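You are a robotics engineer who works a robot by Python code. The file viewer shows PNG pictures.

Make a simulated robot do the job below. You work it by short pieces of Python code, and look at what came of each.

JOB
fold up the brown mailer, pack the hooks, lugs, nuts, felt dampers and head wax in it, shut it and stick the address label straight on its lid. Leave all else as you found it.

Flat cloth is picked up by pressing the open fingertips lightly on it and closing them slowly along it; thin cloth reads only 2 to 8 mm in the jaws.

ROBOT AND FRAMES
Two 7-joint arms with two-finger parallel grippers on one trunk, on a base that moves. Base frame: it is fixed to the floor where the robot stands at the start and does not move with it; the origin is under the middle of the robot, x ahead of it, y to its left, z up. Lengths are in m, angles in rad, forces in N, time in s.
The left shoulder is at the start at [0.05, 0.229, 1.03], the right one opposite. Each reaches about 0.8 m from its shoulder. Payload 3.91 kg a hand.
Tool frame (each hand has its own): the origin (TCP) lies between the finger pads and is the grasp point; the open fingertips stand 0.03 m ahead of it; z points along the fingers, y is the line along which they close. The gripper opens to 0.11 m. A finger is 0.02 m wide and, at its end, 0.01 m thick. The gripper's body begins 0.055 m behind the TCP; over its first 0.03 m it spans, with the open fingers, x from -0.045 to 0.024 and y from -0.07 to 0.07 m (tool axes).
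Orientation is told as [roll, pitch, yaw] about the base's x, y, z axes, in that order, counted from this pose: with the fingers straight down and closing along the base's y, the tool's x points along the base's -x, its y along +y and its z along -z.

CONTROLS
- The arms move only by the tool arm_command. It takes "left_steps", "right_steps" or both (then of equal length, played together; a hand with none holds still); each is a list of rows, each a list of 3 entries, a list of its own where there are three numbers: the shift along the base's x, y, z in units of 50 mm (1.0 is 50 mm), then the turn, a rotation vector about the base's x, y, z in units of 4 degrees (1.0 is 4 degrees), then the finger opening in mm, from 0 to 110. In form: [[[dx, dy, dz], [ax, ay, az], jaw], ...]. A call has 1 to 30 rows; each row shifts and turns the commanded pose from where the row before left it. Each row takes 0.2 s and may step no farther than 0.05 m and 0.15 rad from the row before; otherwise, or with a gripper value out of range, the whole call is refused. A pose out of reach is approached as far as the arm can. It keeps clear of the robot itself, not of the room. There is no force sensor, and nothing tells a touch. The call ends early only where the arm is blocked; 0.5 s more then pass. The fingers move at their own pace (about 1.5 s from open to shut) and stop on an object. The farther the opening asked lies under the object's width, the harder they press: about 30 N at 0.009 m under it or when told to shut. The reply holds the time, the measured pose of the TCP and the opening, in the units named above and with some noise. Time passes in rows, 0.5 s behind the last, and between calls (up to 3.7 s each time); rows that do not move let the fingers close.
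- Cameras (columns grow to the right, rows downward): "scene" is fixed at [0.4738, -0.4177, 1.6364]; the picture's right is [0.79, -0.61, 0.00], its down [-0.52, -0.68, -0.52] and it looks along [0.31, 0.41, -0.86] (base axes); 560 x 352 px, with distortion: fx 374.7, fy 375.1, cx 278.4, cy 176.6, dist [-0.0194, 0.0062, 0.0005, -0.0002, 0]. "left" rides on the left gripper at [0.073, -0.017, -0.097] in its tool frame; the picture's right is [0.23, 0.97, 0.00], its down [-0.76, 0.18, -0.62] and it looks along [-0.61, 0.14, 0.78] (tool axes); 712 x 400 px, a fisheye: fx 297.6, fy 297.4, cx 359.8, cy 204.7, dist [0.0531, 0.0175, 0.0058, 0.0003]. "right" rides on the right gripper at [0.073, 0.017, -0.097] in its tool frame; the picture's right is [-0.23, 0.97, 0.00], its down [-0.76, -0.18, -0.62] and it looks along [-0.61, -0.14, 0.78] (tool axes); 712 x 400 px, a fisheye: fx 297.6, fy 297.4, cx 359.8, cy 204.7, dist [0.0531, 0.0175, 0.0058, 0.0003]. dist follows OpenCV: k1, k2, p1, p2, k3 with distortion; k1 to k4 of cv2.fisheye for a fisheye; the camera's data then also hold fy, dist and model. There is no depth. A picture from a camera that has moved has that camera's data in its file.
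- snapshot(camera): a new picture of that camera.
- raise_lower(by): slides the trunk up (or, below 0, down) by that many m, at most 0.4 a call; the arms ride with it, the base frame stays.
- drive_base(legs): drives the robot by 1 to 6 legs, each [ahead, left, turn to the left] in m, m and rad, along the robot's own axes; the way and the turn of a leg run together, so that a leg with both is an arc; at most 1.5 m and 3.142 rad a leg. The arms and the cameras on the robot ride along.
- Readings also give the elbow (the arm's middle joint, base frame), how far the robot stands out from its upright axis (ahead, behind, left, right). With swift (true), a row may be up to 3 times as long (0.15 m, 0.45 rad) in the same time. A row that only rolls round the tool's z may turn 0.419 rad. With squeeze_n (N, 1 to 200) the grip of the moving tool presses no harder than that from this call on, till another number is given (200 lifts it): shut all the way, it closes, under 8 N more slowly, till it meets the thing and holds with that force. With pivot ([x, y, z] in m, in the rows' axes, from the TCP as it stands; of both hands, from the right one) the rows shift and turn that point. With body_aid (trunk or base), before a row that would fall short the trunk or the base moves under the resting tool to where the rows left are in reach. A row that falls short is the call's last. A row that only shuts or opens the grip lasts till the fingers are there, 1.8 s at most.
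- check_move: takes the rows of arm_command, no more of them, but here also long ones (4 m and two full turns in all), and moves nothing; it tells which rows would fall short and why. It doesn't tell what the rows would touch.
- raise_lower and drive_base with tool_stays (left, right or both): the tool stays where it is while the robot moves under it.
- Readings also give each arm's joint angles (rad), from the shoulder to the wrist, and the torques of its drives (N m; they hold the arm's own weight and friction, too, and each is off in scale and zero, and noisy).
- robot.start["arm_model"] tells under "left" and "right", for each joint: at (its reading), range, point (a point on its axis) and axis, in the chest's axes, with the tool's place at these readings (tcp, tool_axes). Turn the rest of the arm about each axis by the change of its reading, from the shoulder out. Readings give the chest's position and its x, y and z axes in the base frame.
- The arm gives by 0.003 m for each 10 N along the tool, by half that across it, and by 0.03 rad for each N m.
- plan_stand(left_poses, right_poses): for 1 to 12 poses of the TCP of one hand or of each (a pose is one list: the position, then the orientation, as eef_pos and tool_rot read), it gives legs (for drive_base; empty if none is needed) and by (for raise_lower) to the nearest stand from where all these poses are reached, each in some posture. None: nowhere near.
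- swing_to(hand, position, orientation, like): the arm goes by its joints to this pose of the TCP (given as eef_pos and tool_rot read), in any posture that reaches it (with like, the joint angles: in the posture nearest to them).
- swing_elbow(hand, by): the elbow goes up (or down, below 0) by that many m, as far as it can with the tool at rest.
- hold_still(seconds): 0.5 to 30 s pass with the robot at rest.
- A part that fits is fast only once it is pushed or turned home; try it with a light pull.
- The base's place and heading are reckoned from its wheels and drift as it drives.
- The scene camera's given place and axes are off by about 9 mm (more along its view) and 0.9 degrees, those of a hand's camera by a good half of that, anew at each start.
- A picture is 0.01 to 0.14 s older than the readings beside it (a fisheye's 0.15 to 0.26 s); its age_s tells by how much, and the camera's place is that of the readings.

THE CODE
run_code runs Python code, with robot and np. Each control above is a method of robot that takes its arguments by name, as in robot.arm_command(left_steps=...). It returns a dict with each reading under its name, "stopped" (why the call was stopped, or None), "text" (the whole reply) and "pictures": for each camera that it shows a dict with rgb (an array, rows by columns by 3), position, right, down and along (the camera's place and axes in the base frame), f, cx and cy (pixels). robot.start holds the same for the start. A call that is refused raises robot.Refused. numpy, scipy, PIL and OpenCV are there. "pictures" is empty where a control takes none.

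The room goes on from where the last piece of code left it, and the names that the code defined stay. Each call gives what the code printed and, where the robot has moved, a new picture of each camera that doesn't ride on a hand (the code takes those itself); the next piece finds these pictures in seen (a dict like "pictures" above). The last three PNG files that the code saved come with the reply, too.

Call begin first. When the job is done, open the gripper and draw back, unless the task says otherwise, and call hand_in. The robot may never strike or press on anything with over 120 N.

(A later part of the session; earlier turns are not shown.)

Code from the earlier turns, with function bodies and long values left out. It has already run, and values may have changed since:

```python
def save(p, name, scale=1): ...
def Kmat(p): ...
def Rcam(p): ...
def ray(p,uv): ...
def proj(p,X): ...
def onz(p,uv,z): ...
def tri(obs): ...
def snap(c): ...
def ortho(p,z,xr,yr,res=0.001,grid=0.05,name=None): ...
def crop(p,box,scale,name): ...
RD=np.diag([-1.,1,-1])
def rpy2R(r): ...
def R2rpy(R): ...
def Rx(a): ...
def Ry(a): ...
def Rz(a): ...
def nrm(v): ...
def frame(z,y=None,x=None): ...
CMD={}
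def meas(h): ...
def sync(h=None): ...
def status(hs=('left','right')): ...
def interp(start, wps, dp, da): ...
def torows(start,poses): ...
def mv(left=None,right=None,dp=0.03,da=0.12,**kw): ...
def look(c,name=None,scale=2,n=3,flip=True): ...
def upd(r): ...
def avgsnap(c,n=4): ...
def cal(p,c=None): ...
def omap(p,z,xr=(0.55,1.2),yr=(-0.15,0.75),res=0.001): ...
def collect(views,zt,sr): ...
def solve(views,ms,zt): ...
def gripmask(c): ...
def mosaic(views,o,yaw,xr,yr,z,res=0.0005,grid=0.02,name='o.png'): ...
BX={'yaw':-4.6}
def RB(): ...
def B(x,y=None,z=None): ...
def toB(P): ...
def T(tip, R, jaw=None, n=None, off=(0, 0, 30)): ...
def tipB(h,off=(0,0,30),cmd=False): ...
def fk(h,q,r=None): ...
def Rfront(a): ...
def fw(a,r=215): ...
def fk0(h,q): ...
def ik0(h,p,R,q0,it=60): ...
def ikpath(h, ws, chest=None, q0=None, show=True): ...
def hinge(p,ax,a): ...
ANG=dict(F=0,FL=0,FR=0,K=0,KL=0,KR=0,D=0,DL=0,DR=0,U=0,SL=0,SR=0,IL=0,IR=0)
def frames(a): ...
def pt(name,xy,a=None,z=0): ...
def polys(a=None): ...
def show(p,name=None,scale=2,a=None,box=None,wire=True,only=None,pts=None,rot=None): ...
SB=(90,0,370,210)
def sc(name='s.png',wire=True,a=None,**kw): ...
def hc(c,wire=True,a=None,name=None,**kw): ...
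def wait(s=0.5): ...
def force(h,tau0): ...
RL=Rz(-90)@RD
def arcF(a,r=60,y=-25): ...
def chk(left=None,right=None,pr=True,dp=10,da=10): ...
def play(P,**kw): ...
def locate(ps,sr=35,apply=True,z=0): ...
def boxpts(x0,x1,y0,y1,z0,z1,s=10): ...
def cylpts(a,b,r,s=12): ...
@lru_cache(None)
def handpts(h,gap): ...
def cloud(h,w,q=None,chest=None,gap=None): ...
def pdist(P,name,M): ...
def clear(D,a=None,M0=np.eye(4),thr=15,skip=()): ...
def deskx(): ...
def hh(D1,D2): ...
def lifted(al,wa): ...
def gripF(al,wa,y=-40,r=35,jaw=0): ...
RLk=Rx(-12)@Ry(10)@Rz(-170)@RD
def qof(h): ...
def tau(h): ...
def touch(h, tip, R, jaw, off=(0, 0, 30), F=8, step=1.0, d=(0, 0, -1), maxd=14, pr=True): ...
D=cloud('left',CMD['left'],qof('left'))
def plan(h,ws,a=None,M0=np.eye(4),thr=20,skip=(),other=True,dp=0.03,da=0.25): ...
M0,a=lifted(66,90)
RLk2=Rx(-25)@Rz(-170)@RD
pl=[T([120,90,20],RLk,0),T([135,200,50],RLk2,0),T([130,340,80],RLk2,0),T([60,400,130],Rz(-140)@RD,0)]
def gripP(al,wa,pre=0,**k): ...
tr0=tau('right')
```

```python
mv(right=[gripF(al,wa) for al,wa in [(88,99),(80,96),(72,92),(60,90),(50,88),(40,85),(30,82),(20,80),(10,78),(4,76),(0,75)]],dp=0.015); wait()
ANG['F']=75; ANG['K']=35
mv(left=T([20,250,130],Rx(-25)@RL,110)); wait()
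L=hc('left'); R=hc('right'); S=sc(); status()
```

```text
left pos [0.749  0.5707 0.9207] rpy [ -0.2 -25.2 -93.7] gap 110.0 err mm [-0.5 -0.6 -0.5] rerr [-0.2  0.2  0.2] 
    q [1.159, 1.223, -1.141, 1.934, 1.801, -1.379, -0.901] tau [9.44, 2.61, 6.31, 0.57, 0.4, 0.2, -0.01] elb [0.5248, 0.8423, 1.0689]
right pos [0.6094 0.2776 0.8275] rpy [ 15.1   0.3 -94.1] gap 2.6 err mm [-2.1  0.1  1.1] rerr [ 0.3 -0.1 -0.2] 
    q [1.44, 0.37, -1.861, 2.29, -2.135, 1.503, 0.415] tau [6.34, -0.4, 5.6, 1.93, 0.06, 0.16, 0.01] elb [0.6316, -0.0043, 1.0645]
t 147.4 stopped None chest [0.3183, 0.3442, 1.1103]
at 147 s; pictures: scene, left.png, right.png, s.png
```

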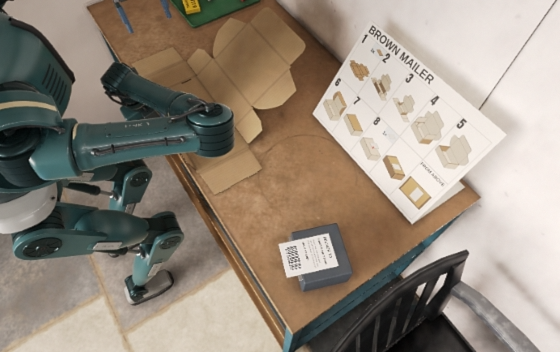

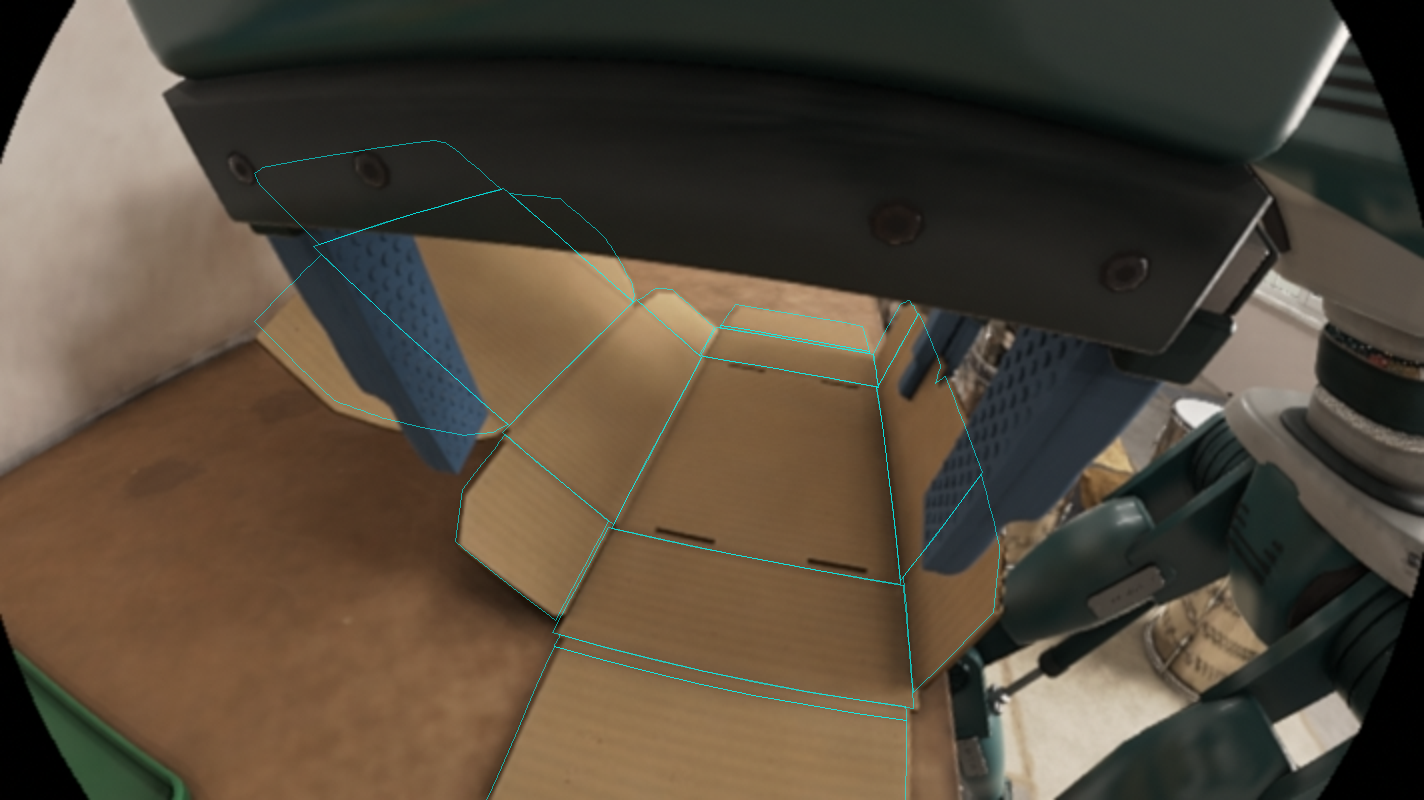

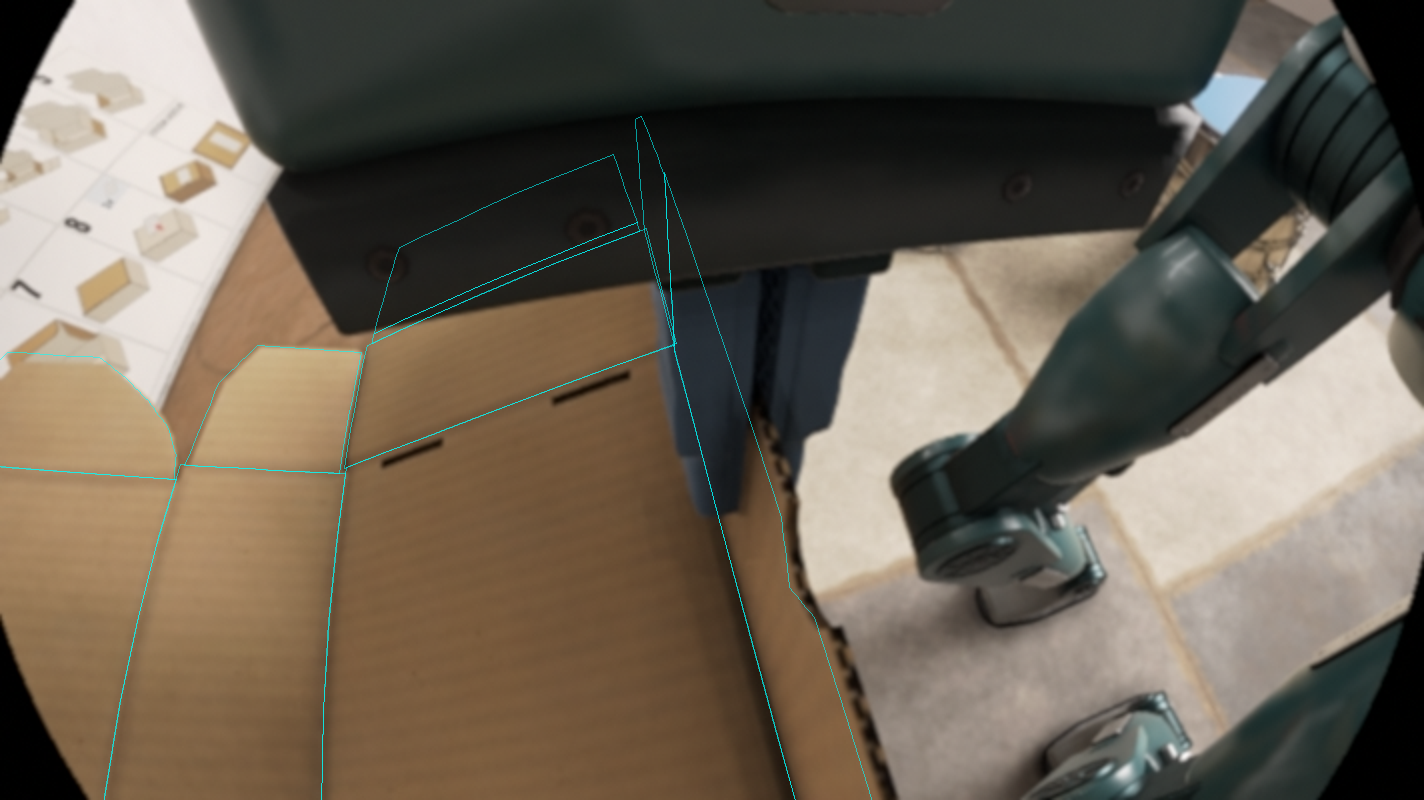

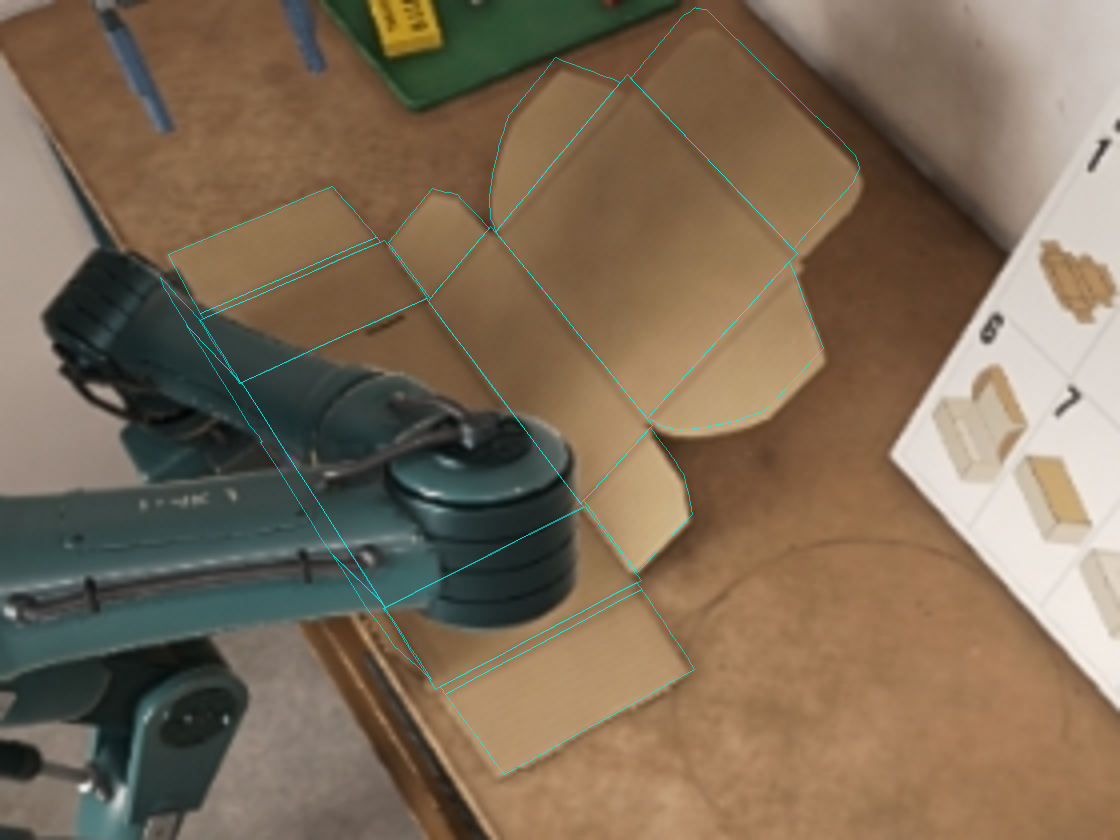

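```python
ANG.update(K=34,D=-3,U=-1)
BX['o']=B(-12,0,0)
pr=[gripF(0,wa) for wa in (85,95,105,115,126)]
a=dict(ANG,F=126); plan('right',pr[-1:],a,thr=15,skip=('f+','f-'))
mv(right=pr,dp=0.008,da=0.09); wait(1.0); status(['right'])
ANG['F']=124
L=hc('left',name='l1.png')
mv(right=[gripF(0,wa) for wa in (115,105,92)],dp=0.008,da=0.09)
mv(right=(None,None,40)); wait(1)
ANG['F']=90
L=hc('left'); R=hc('right')
```

```text
every row is in reach
right pos [0.6547 0.2744 0.817 ] rpy [-35.6   0.2 -93.8] gap 2.6 err mm [ 0.  -0.1 -0.5] rerr [ 0.2 -0.4  0.2] 
    q [1.304, 0.342, -1.658, 1.55, -1.239, 1.616, -0.382] tau [8.72, -1.02, 6.65, 1.23, 0.28, 0.07, 0.04] elb [0.6275, 0.0053, 1.032]
t 151.0 stopped None chest [0.3182, 0.3442, 1.1103]
at 155 s; pictures: scene, l1.png, left.png, right.png
```

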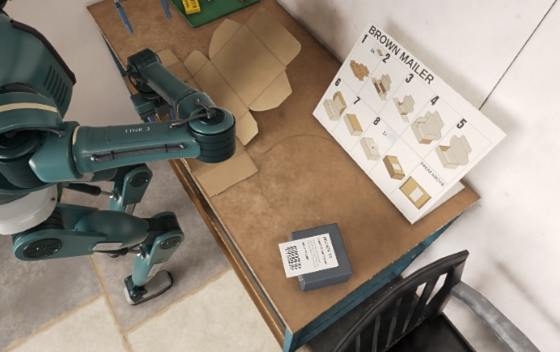

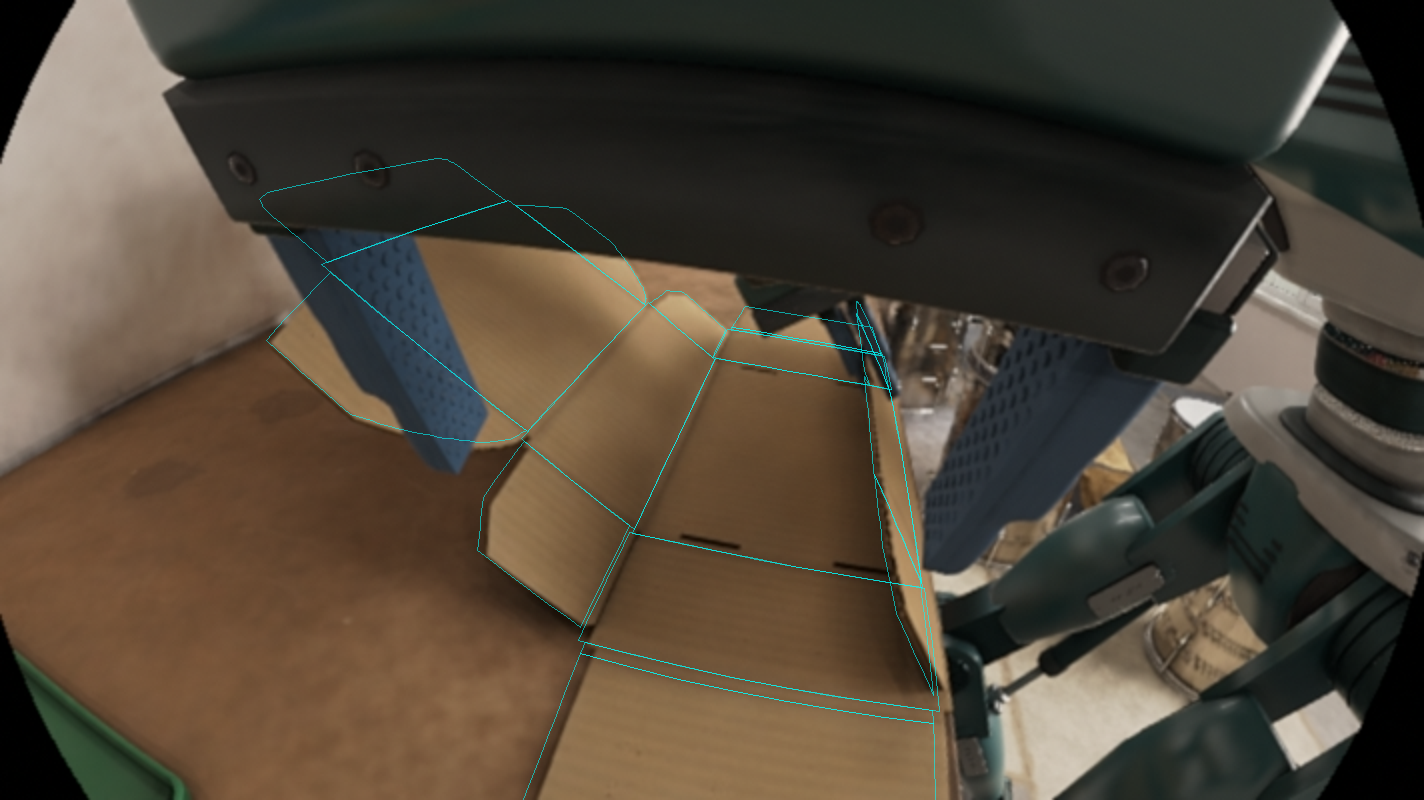

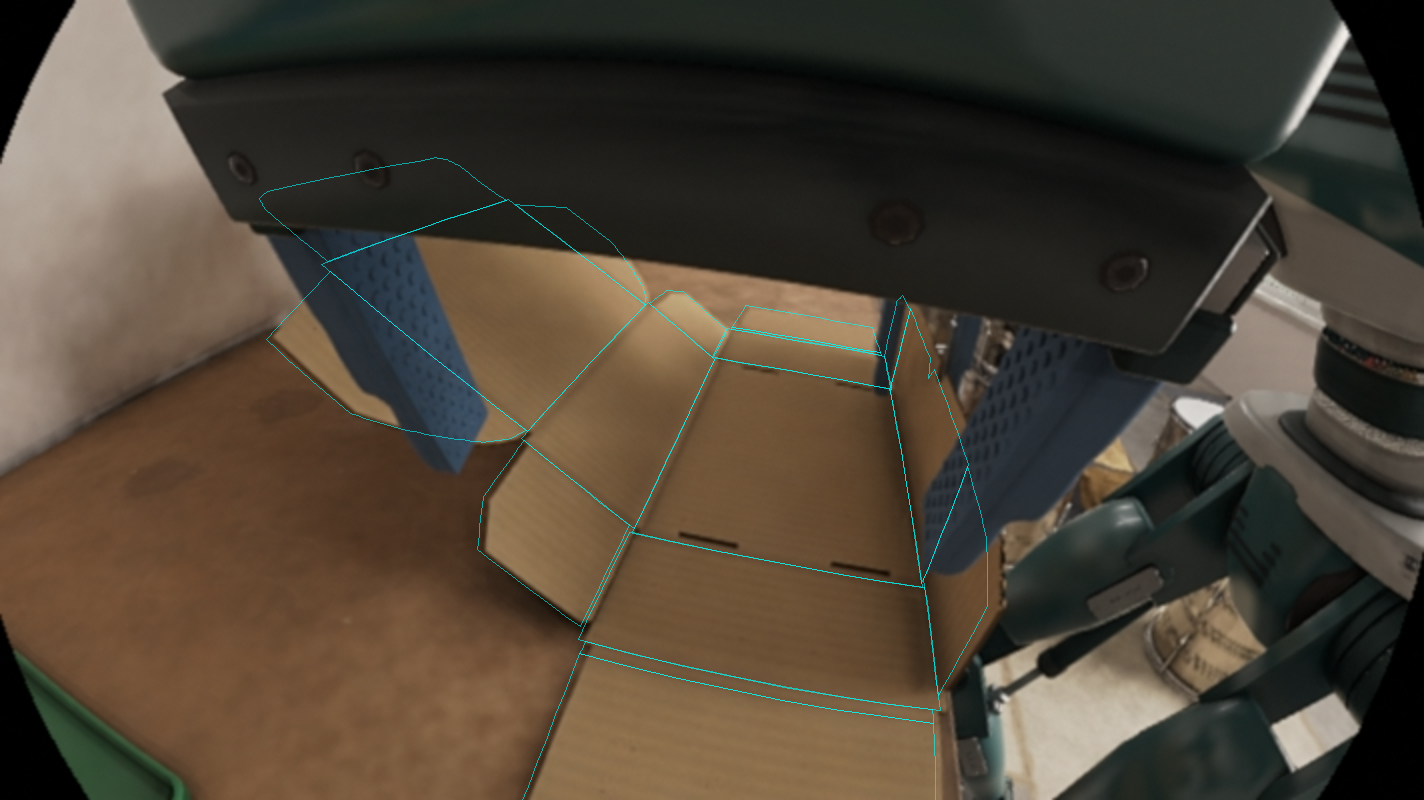

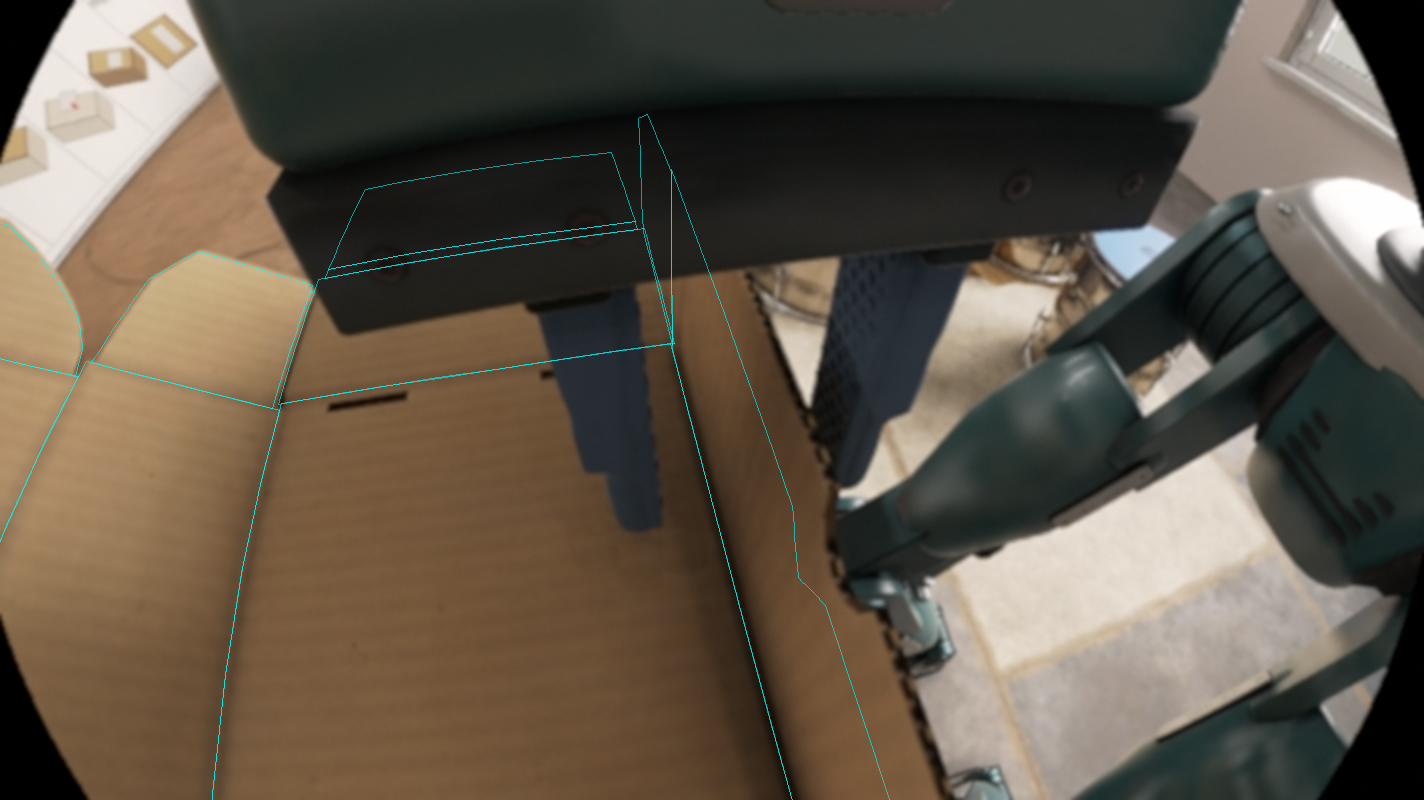

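```python
def dpx(p,uv,scale=2,box=None,rot=None):
    uv=np.array(uv,float); h,w=p['rgb'].shape[:2]
    if p['cam']=='scene' and box is None and scale==2: box=SB; scale=4
    box=box or (0,0,w,h); rot=(p['cam']!='scene') if rot is None else rot
    if rot: uv=np.array([(box[2]-box[0])*scale-1,(box[3]-box[1])*scale-1])-uv
    return (uv+0.5)/scale-0.5+np.array(box[:2])
def fitang(p,key,edge,uvs,panel=None,rng=25,apply=True):
    # edge: two flat-layout points of the panel; uvs: shown pixels on that edge
    q=cal(p); U=dpx(p,uvs).reshape(-1,2); best=[]
    for v in np.arange(ANG[key]-rng,ANG[key]+rng,0.5):
        a=dict(ANG); a[key]=v; E=np.linspace(pt(panel or key,edge[0],a,-1.5),pt(panel or key,edge[1],a,-1.5),200)
        d=np.linalg.norm(proj(q,B(E))[None]-U[:,None],axis=-1).min(1); best.append((float(np.sqrt((d**2).mean())),float(v)))
    e,v=min(best); print(key,v,'err px %.1f'%e)
    if apply: ANG[key]=v
fitang(R,'F',[(-156,-120),(-156,120)],[(750,278),(800,400),(915,690),(945,790)])
mv(right=gripF(0,90)); wait(0.5)
mv(right=[gripF(0,wa) for wa in (100,110,120,128,134)],dp=0.008,da=0.09); wait(1.0)
mv(right=[gripF(0,wa) for wa in (125,115,105,92)],dp=0.008,da=0.09)
mv(right=(None,None,50)); wait(1)
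ANG['F']=90
L=hc('left'); R=hc('right')
```

```text
F 84.5 err px 1.4
at 164 s; pictures: scene, left.png, right.png
```

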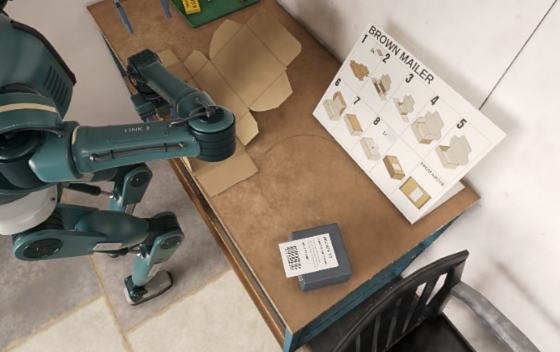

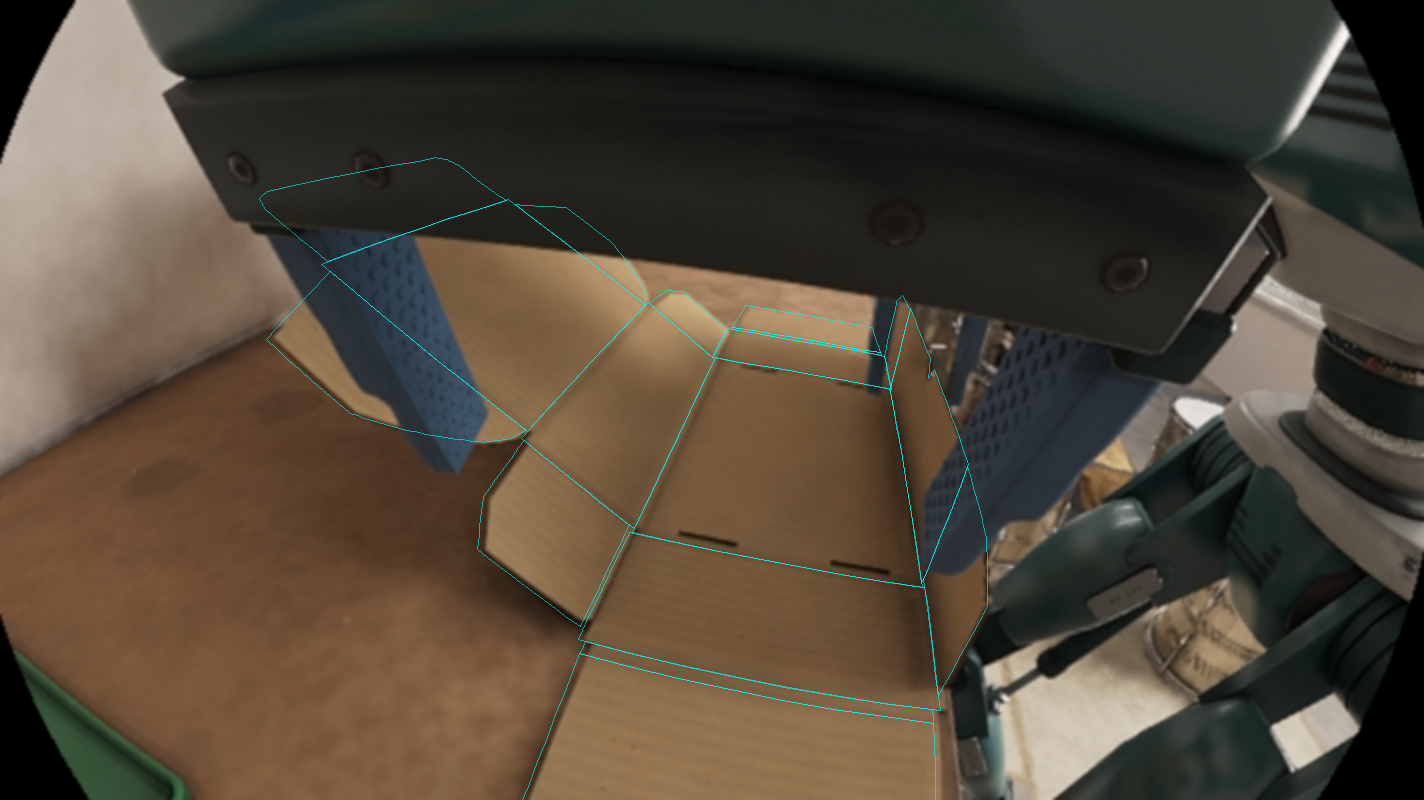

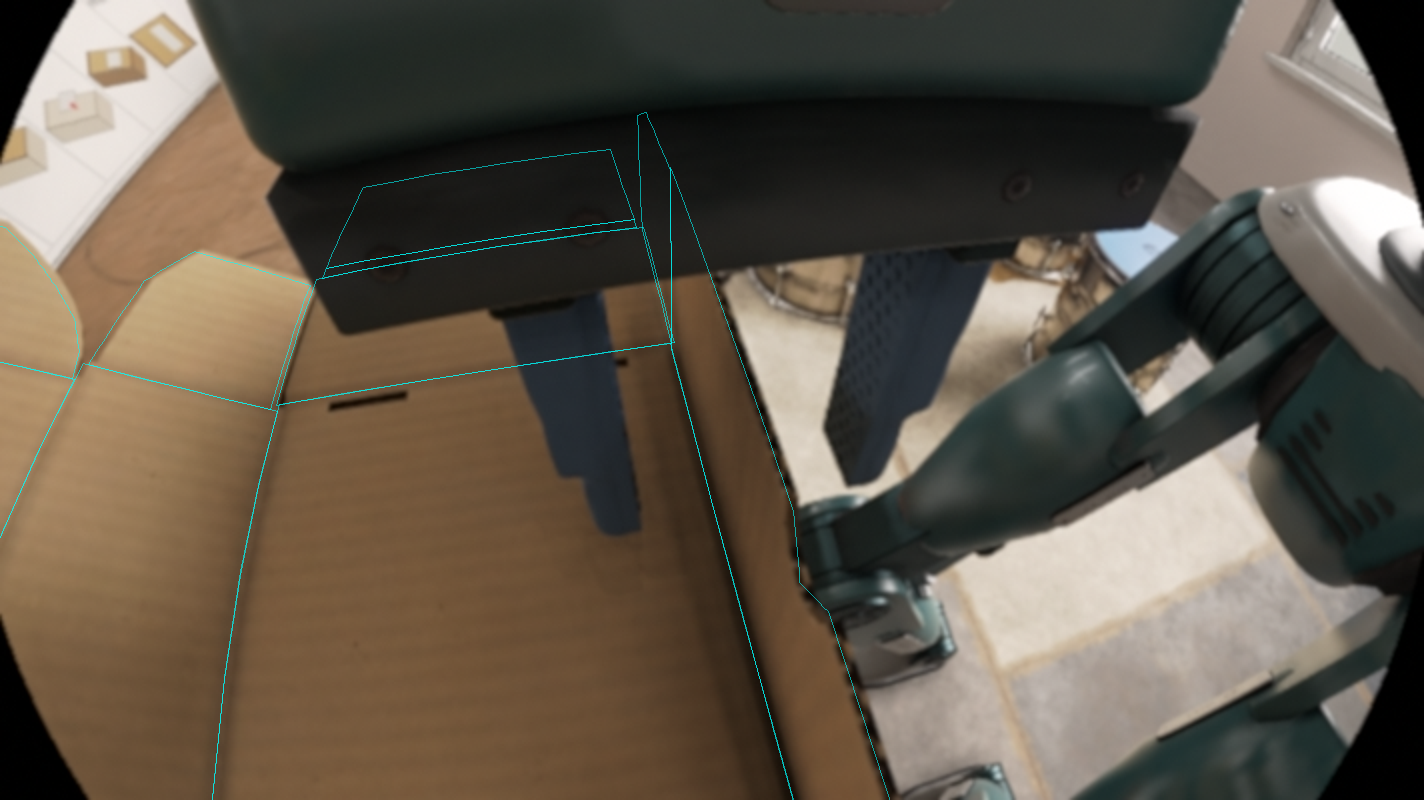

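```python
ANG['F']=89
mv(right=T([-79,-40,110],Rz(-90)@RD,50))
mv(left=T([-20,330,150],Rx(-25)@RL,0))
r=upd(robot.raise_lower(by=-0.04)); print(toB(r['chest position']))
RH=Ry(-5)@RD
mv(right=[T([-60,-40,130],Rz(-90)@RD,100),T([-50,25,110],RH,100)])
wait(); R=hc('right'); locate([R],10)
def Rleft(bx,bz):
    b=np.array([bx,np.sqrt(1-bx*bx-bz*bz),bz]); return frame(-b,x=[0,0,1])
def pK(phi,r,y,out=14):
    a=np.radians(phi); return [79+r*np.cos(a)+out*np.sin(a),y,r*np.sin(a)-out*np.cos(a)]
pl=[T([60,330,110],Rleft(-0.3,0.6),0),T([170,290,70],Rleft(-0.35,0.27),0),T(pK(34,130,215,32),Rleft(-0.3,0.25),0),T(pK(34,130,135,36),Rleft(-0.25,0.25),0)]
plan('left',pl,thr=12); ikpath('left',pl,q0=qof('left'))
```

```text
[-382.9137    4.7506  303.5   ]
right [-41.5 117.5] [ 6. -2.] 0.72
not found
7 [ 39. 333. 109.] ik 0.051 mg 0.00 {} 
8 [ 45. 332. 109.] ik 0.148 mg 0.00 {} 
9 [ 50. 331. 110.] ik 0.249 mg 0.00 {} 
10 [ 55. 331. 110.] ik 0.350 mg 0.00 {} 
11 [ 60. 330. 110.] ik 0.438 mg 0.00 {} 
12 [ 82. 322. 102.] ik 0.348 mg 0.00 {} 
13 [104. 314.  94.] ik 0.366 mg 0.00 {} 
14 [126. 306.  86.] ik 0.388 mg 0.00 {} 
15 [148. 298.  78.] ik 0.412 mg 0.00 {} 
16 [170. 290.  70.] ik 0.438 mg 0.00 {} 
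17 [182. 265.  62.] ik 0.445 mg 0.00 {} 
18 [193. 240.  54.] ik 0.453 mg 0.00 {} 
19 [205. 215.  46.] ik 0.462 mg 0.00 {} 
20 [205. 188.  45.] ik 0.457 mg 0.00 {} 
21 [206. 162.  44.] ik 0.453 mg 0.00 {'f+:DL': 8} 
22 [207. 135.  43.] ik 0.449 mg 0.00 {'f+:DL': 2, 'f-:DL': 8, 'body:KL': 10} 
left hand would fall short: row 1, 2, 3, 4 (row 1: joint 7 at its end (1 is at the shoulder); short by 0.024 m and 0.942 rad; another posture of the arm reaches the last pose; with body_aid the robot looks for a place from which the rows are in reach)
l [ 0.92  1.53 -1.09  1.76  2.41 -0.98 -3.  ] err 0.4341 mg 0.00 elb [-298.  542.  292.] wr [ -6. 492. 243.]
l [ 0.5   0.47  0.23  1.22  1.59 -1.63 -3.  ] err 0.4384 mg 0.00 elb [-181.  377.   73.] wr [ 93. 487. 130.]
l [ 0.59  0.38  0.06  1.09  1.58 -1.52 -3.  ] err 0.4622 mg 0.00 elb [-153.  347.   76.] wr [138. 417. 102.]
l [ 0.6   0.3  -0.08  1.14  1.58 -1.4  -3.  ] err 0.4493 mg 0.00 elb [-147.  321.   69.] wr [151. 341.  98.]
at 171 s; pictures: scene, right.png
```

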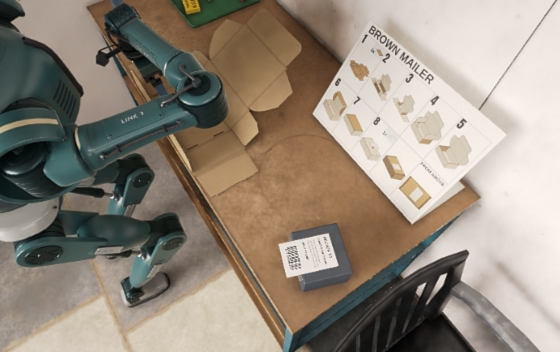

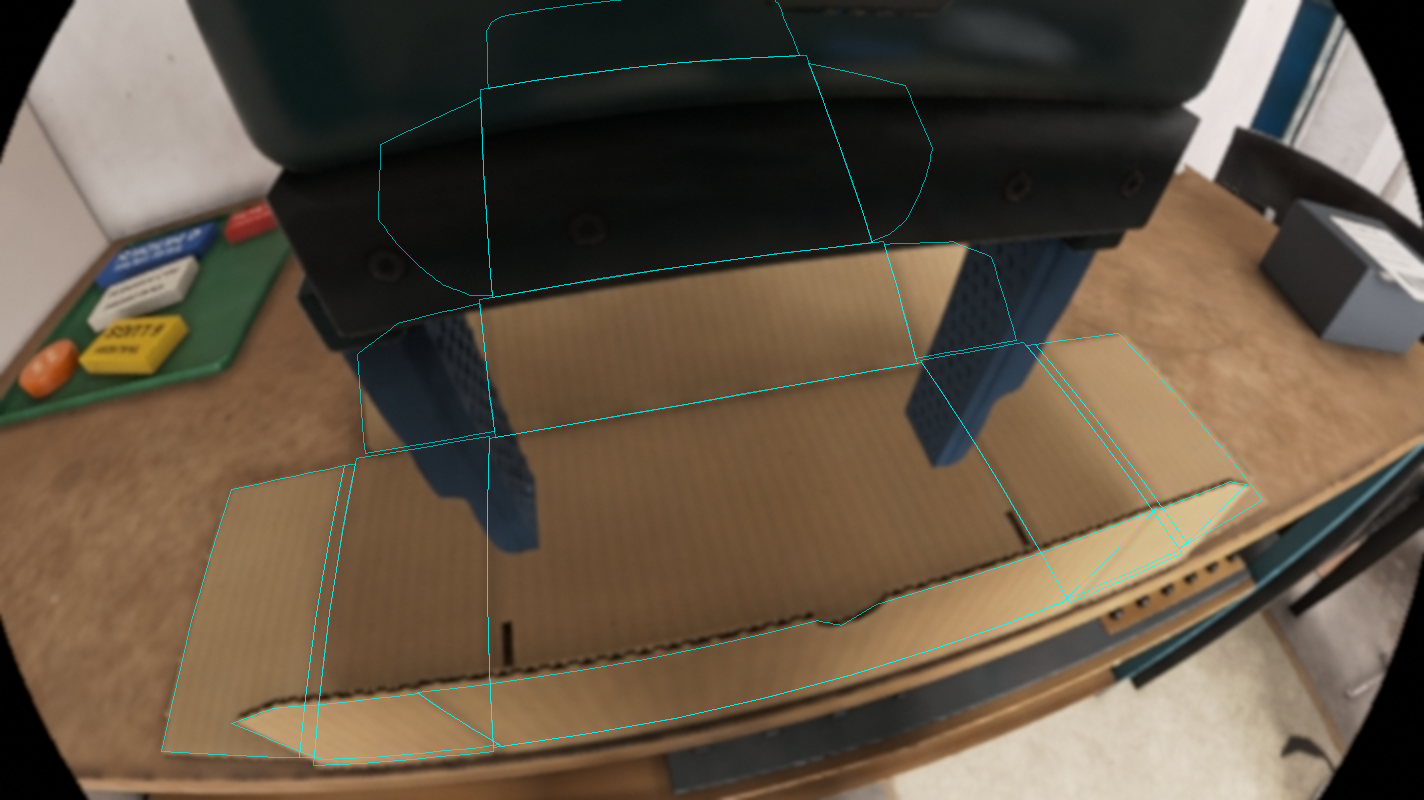

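```python
ANG['F']=90
ikpath('left',pl,q0=[1,0.8,-1.2,1.5,1.8,-1,2.4])
pl2=[T([0,330,150],Rx(-25)@RD,0),T([0,330,150],Rx(-45)@Rz(80)@RD,0)]+pl
plan('left',pl2,thr=12)
```

```text
l [ 0.61  1.52 -0.77  1.75  2.39 -1.    1.85] err 0.0000 mg 0.47 elb [-299.  542.  286.] wr [ -6. 493. 242.]
l [ 0.49  0.73 -0.14  1.21  1.97 -1.37  1.76] err 0.0000 mg 0.63 elb [-202.  436.  107.] wr [ 93. 487. 129.]
l [ 0.61  0.53 -0.2   1.08  1.84 -1.36  1.72] err 0.0000 mg 0.64 elb [-160.  384.   93.] wr [139. 418. 101.]
l [ 0.62  0.41 -0.27  1.13  1.76 -1.29  1.77] err 0.0000 mg 0.72 elb [-148.  351.   82.] wr [152. 341.  98.]
25 [206. 162.  44.] ik 0.000 mg 0.69 {'f+:DL': 8} 
26 [207. 135.  43.] ik 0.000 mg 0.72 {'f+:DL': 2, 'f-:DL': 8, 'body:KL': 10} 
every row is in reach
at 171 s; pictures: scene
```

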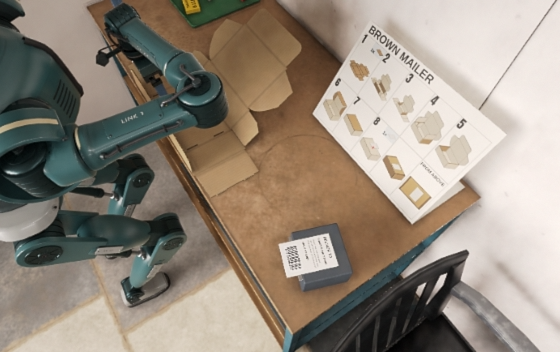

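```python
mv(right=T([-48,25,12],RH,100),dp=0.015)
touch('right',[-48,25,5],RH,100,F=12,step=1.5)
mv(left=pl2[:3]); status(['left'])
mv(left=pl2[3:5],dp=0.02); status(['left'])
D=cloud('left',CMD['left'],qof('left')); print(clear(D,thr=40))
L=hc('left',rot=0); S=sc()
```

```text
s 3.0 f 0.4 lag -1.2;  s 4.5 f 0.3 lag -1.4;  s 6.0 f 5.5 lag 0.0;  s 7.5 f 8.7 lag 1.5;  s 9.0 f 13.5 lag 2.9; -> [-49.   25.4  -1.1]
left pos [0.7746 0.6572 0.8907] rpy [ -0.3  53.5 108.1] gap 0.0 err mm [-0.1 -2.1 -1.3] rerr [-0.3 -0.3  0.3] 
    q [1.007, 1.534, -1.194, 1.759, 2.429, -0.965, 1.813] tau [6.27, 5.19, 6.64, 0.28, 0.76, 0.25, 0.01] elb [0.4409, 0.8717, 1.0591]
t 184.2 stopped None chest [0.3174, 0.343, 1.0685]
left pos [0.9126 0.5404 0.8165] rpy [ -0.4  75.6 103.9] gap 0.0 err mm [ 1.2  0.5 -1.2] rerr [-0.1 -0.1  0.2] 
    q [0.805, 0.798, -0.878, 1.077, 2.454, -1.082, 1.518] tau [13.34, 4.49, 5.27, 3.3, 0.8, 0.04, 0.04] elb [0.5764, 0.7658, 0.9201]
t 187.1 stopped None chest [0.3173, 0.3438, 1.069]
{'f+:DL': 35, 'f+:desk': 39, 'f-:DL': 37, 'f-:desk': 39, 'body:desk': 26}
at 187 s; pictures: scene, left.png, s.png
```

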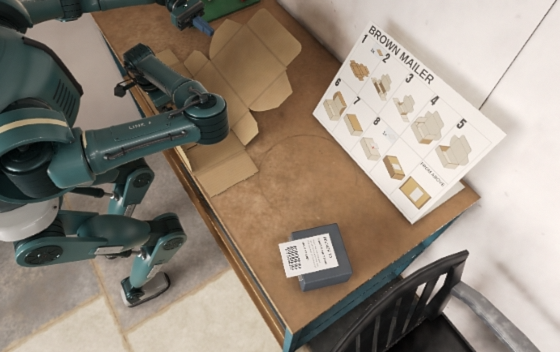

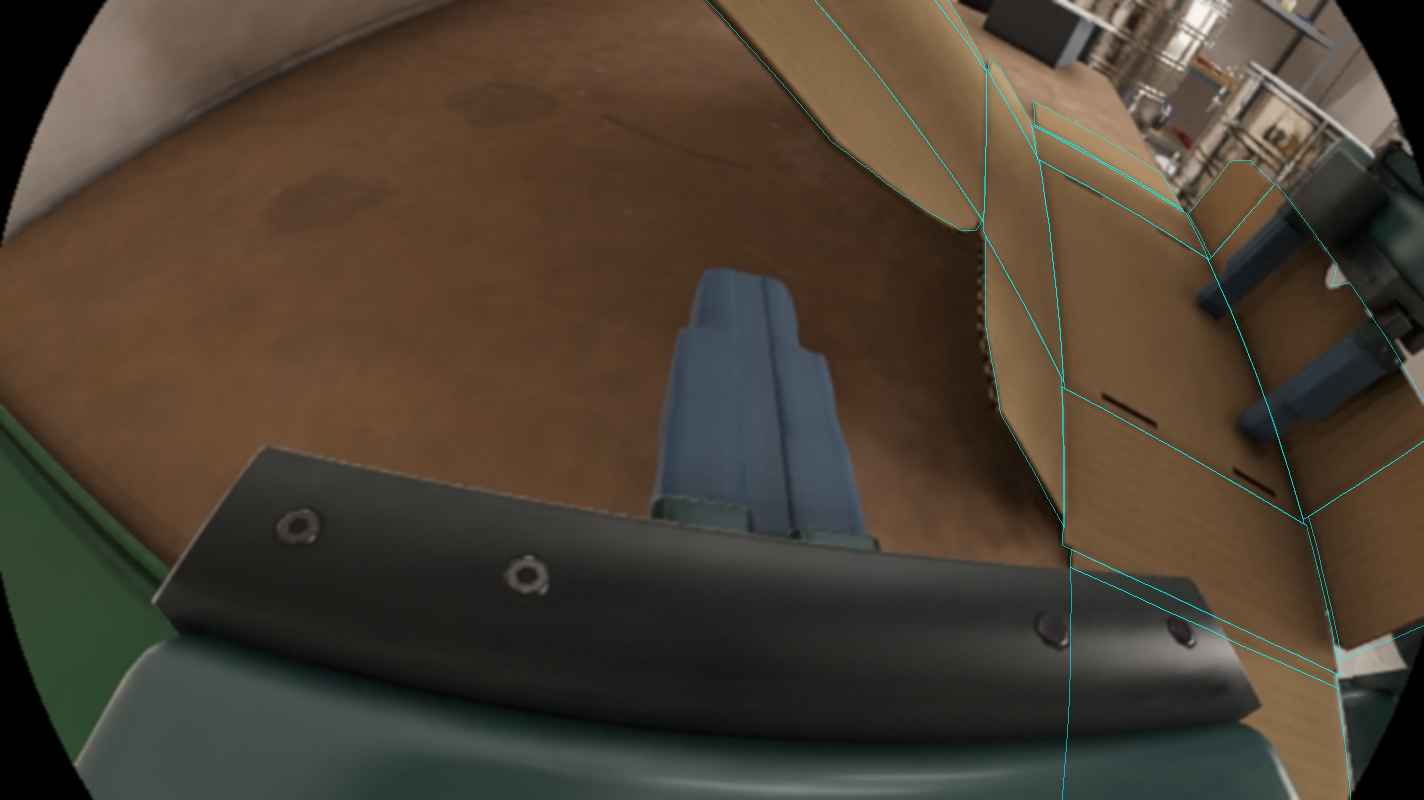

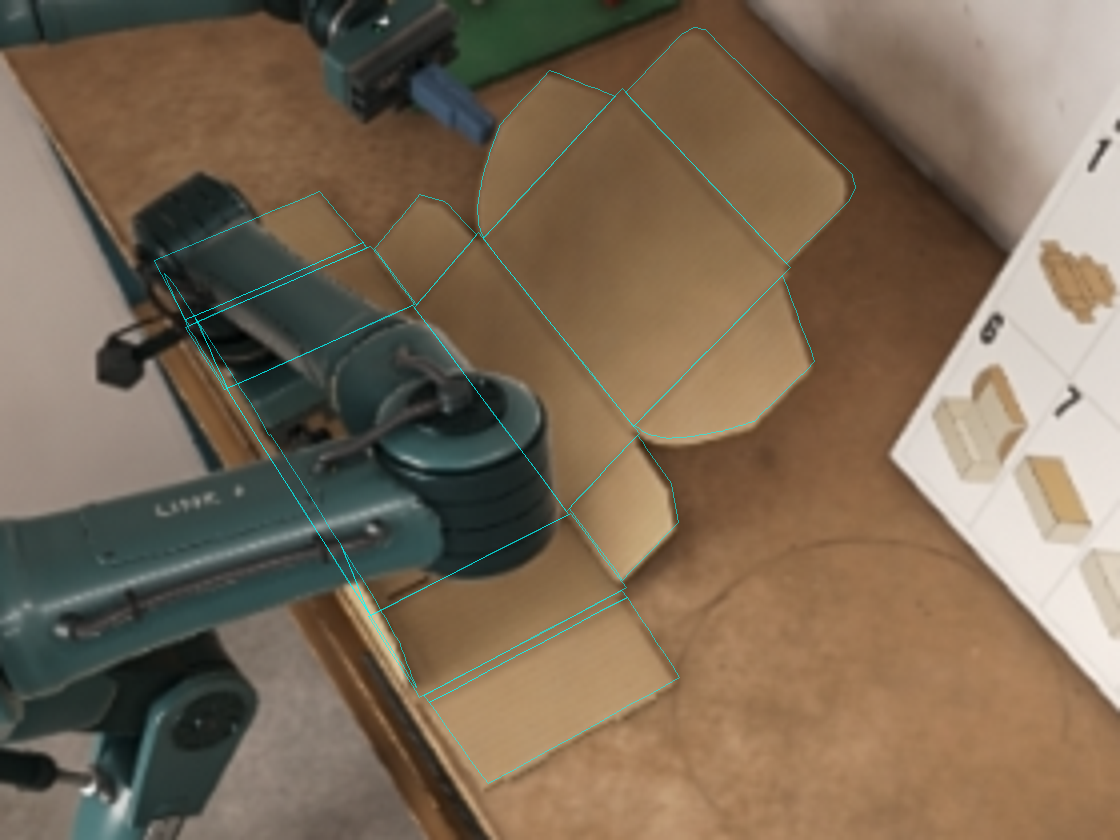

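```python
spec=[(34,130,135,36,-0.25,0.25),(42,132,130,28,-0.2,0.25),(52,132,124,21,-0.13,0.26),(65,132,118,16,-0.05,0.28),(78,130,114,14,0.03,0.32),(90,125,110,13,0.1,0.38),(100,118,108,13,0.15,0.45)]
q=qof('left'); pl=[]
for phi,r,y,out,bx,bz in spec:
    w=T(pK(phi,r,y,out),Rleft(bx,bz),0); pl.append(w); q,e,mg,P=ikpath('left',[w],q0=q,show=False)[0]
    a=dict(ANG,K=phi,D=0); print(phi,round(e,4),round(mg,2),clear(cloud('left',w,q),a,thr=15),clear(cloud('right',CMD['right'],qof('right')),a,thr=20,skip=('f+','f-')))
if chk(left=pl):
    mv(left=pl[:1],dp=0.015); mv(left=pl[1:4],dp=0.01)
    ANG.update(K=65,D=0); L=hc('left',rot=0); S=sc()
```

```text
34 0.0 0.79 {'f+:DL': 3, 'f-:DL': 10, 'body:KL': 10} {'body:F': 1}
42 0.0 0.71 {'f+:DL': 0, 'f-:DL': 3} {'body:F': 1}
52 0.0 0.66 {'f+:D': 9, 'f+:DL': 0, 'f-:DL': 0, 'body:DL': 11} {'body:F': 1}
65 0.0 0.64 {'f+:D': 2, 'f+:DL': 0, 'f-:D': 10, 'f-:DL': 0, 'body:DL': 5} {'body:F': 1}
78 0.0 0.62 {'f+:D': 0, 'f+:DL': 0, 'f-:D': 10, 'f-:DL': 7, 'body:DL': 0} {'body:F': 1}
90 0.0 0.62 {'f+:D': 1, 'f+:DL': 0, 'f-:D': 11, 'f-:DL': 11, 'body:DL': 0} {'body:F': 1}
100 0.0 0.62 {'f+:D': 1, 'f+:DL': 0, 'f-:D': 10, 'f-:DL': 10, 'body:DL': 2} {'body:F': 1}
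every row is in reach
at 192 s; pictures: scene, left.png, s.png
```

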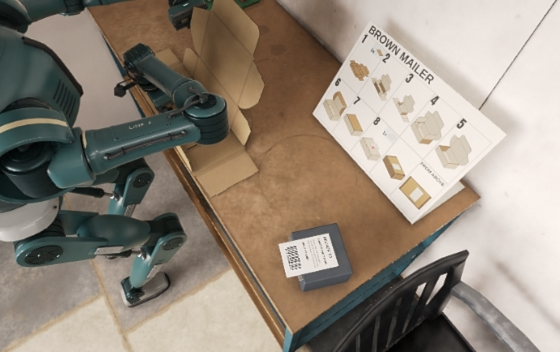

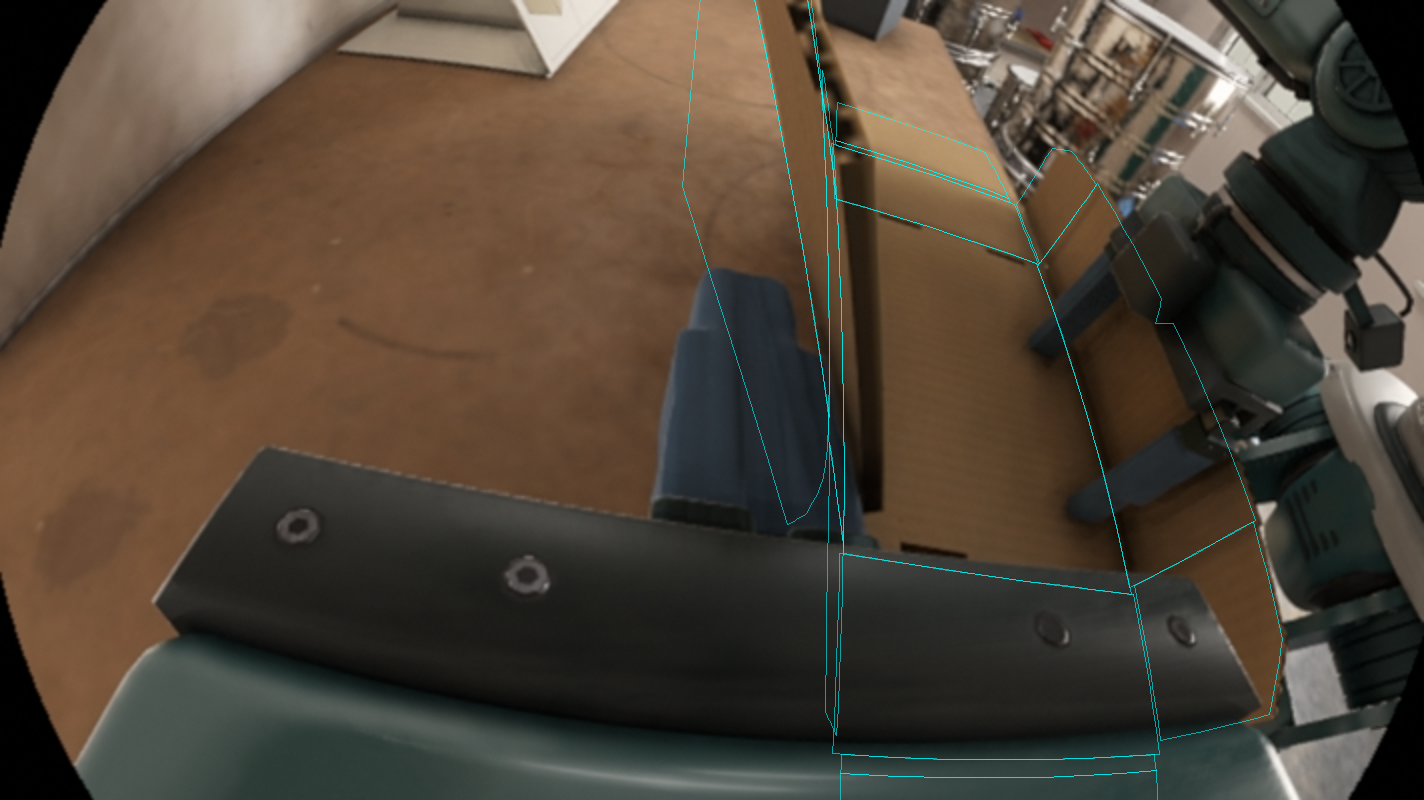

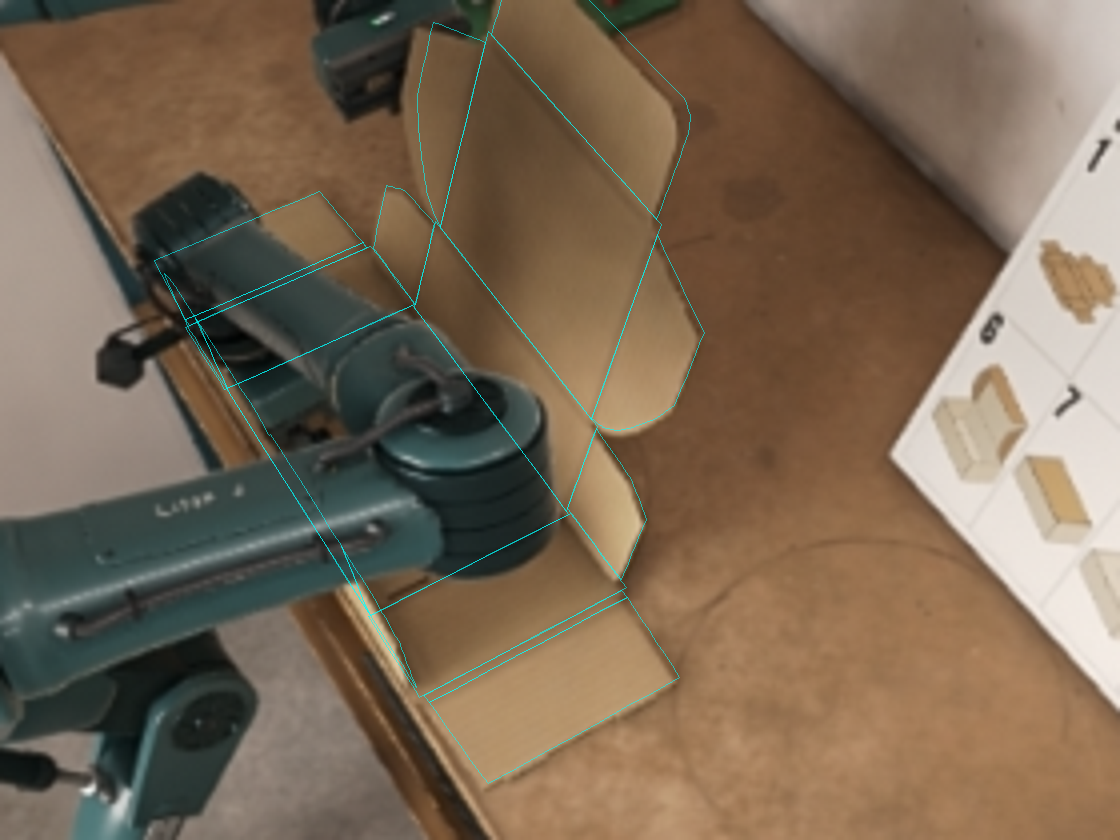

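```python
spec=[(78,0,50,116,14,0.08,0.25),(90,0,45,113,13,0.2,0.25),(100,0,40,110,13,0.28,0.25),(108,0,35,108,13,0.33,0.27),(118,-8,30,106,13,0.36,0.3),(129,-21,26,106,13,0.38,0.33)]
q=qof('left'); pl=[]
for phi,dl,r,y,out,bx,bz in spec:
    a=dict(ANG,K=phi,D=dl)
    w=T(pt('D',(157+r,y),a,-out),Rleft(bx,bz),0); pl.append(w); q,e,mg,P=ikpath('left',[w],q0=q,show=False)[0]
    print(phi,round(e,4),round(mg,2),clear(cloud('left',w,q),a,thr=15),clear(cloud('right',CMD['right'],qof('right')),a,thr=20,skip=('f+','f-')))
if chk(left=pl):
    mv(left=pl[:4],dp=0.01)
    ANG.update(K=108,D=0); L=hc('left',rot=0); S=sc(); status()
```

```text
78 0.0 0.58 {'f+:D': 1, 'f+:DL': 0, 'f-:D': 10, 'f-:DL': 10, 'body:DL': 5} {'body:F': 1}
90 0.0 0.49 {'f+:D': 1, 'f+:DL': 0, 'f-:D': 10, 'f-:DL': 11, 'body:DL': 5} {'body:F': 1}
100 0.0 0.45 {'f+:D': 1, 'f+:DL': 1, 'f-:D': 10, 'f-:DL': 10, 'body:DL': 13} {'body:F': 1}
108 0.0 0.44 {'f+:D': 1, 'f+:DL': 0, 'f-:D': 9, 'f-:DL': 9} {'body:F': 1, 'wrist:U': 15, 'arm:D': 16, 'arm:U': 3}
118 0.0 0.44 {'f+:D': 0, 'f+:DL': 0, 'f-:D': 9, 'f-:DL': 10} {'body:F': 1, 'wrist:D': 2, 'wrist:U': 0, 'arm:D': 4, 'arm:U': 0, 'arm:DR': 11}
129 0.0 0.45 {'f+:D': 1, 'f+:DL': 1, 'f-:D': 9, 'f-:DL': 10} {'body:F': 1, 'body:D': 12, 'wrist:D': 0, 'wrist:U': 0, 'arm:D': 3, 'arm:U': 0, 'arm:DR': 12}
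every row is in reach
left pos [0.775  0.4436 0.8824] rpy [-1.2 74.6 65.1] gap 0.0 err mm [ 0.1  2.  -1.2] rerr [-0.4 -0.2  0.3] 
    q [0.904, 0.796, -0.972, 1.445, 2.414, -1.41, 1.634] tau [10.67, 3.18, 5.03, 3.06, 0.6, -0.11, 0.0] elb [0.5902, 0.7645, 0.9351]
right pos [0.6497 0.3407 0.7928] rpy [ 0. -5. -4.] gap 99.3 err mm [-0.9  0.8  2.9] rerr [-0. -0.  0.] 
    q [1.473, 0.195, -1.763, 1.95, -1.826, 1.431, -1.363] tau [4.87, -1.22, 4.48, -0.25, -0.32, -0.65, -0.02] elb [0.6502, 0.0449, 1.0313]
t 194.1 stopped None chest [0.3163, 0.3438, 1.0681]
at 194 s; pictures: scene, left.png, s.png
```

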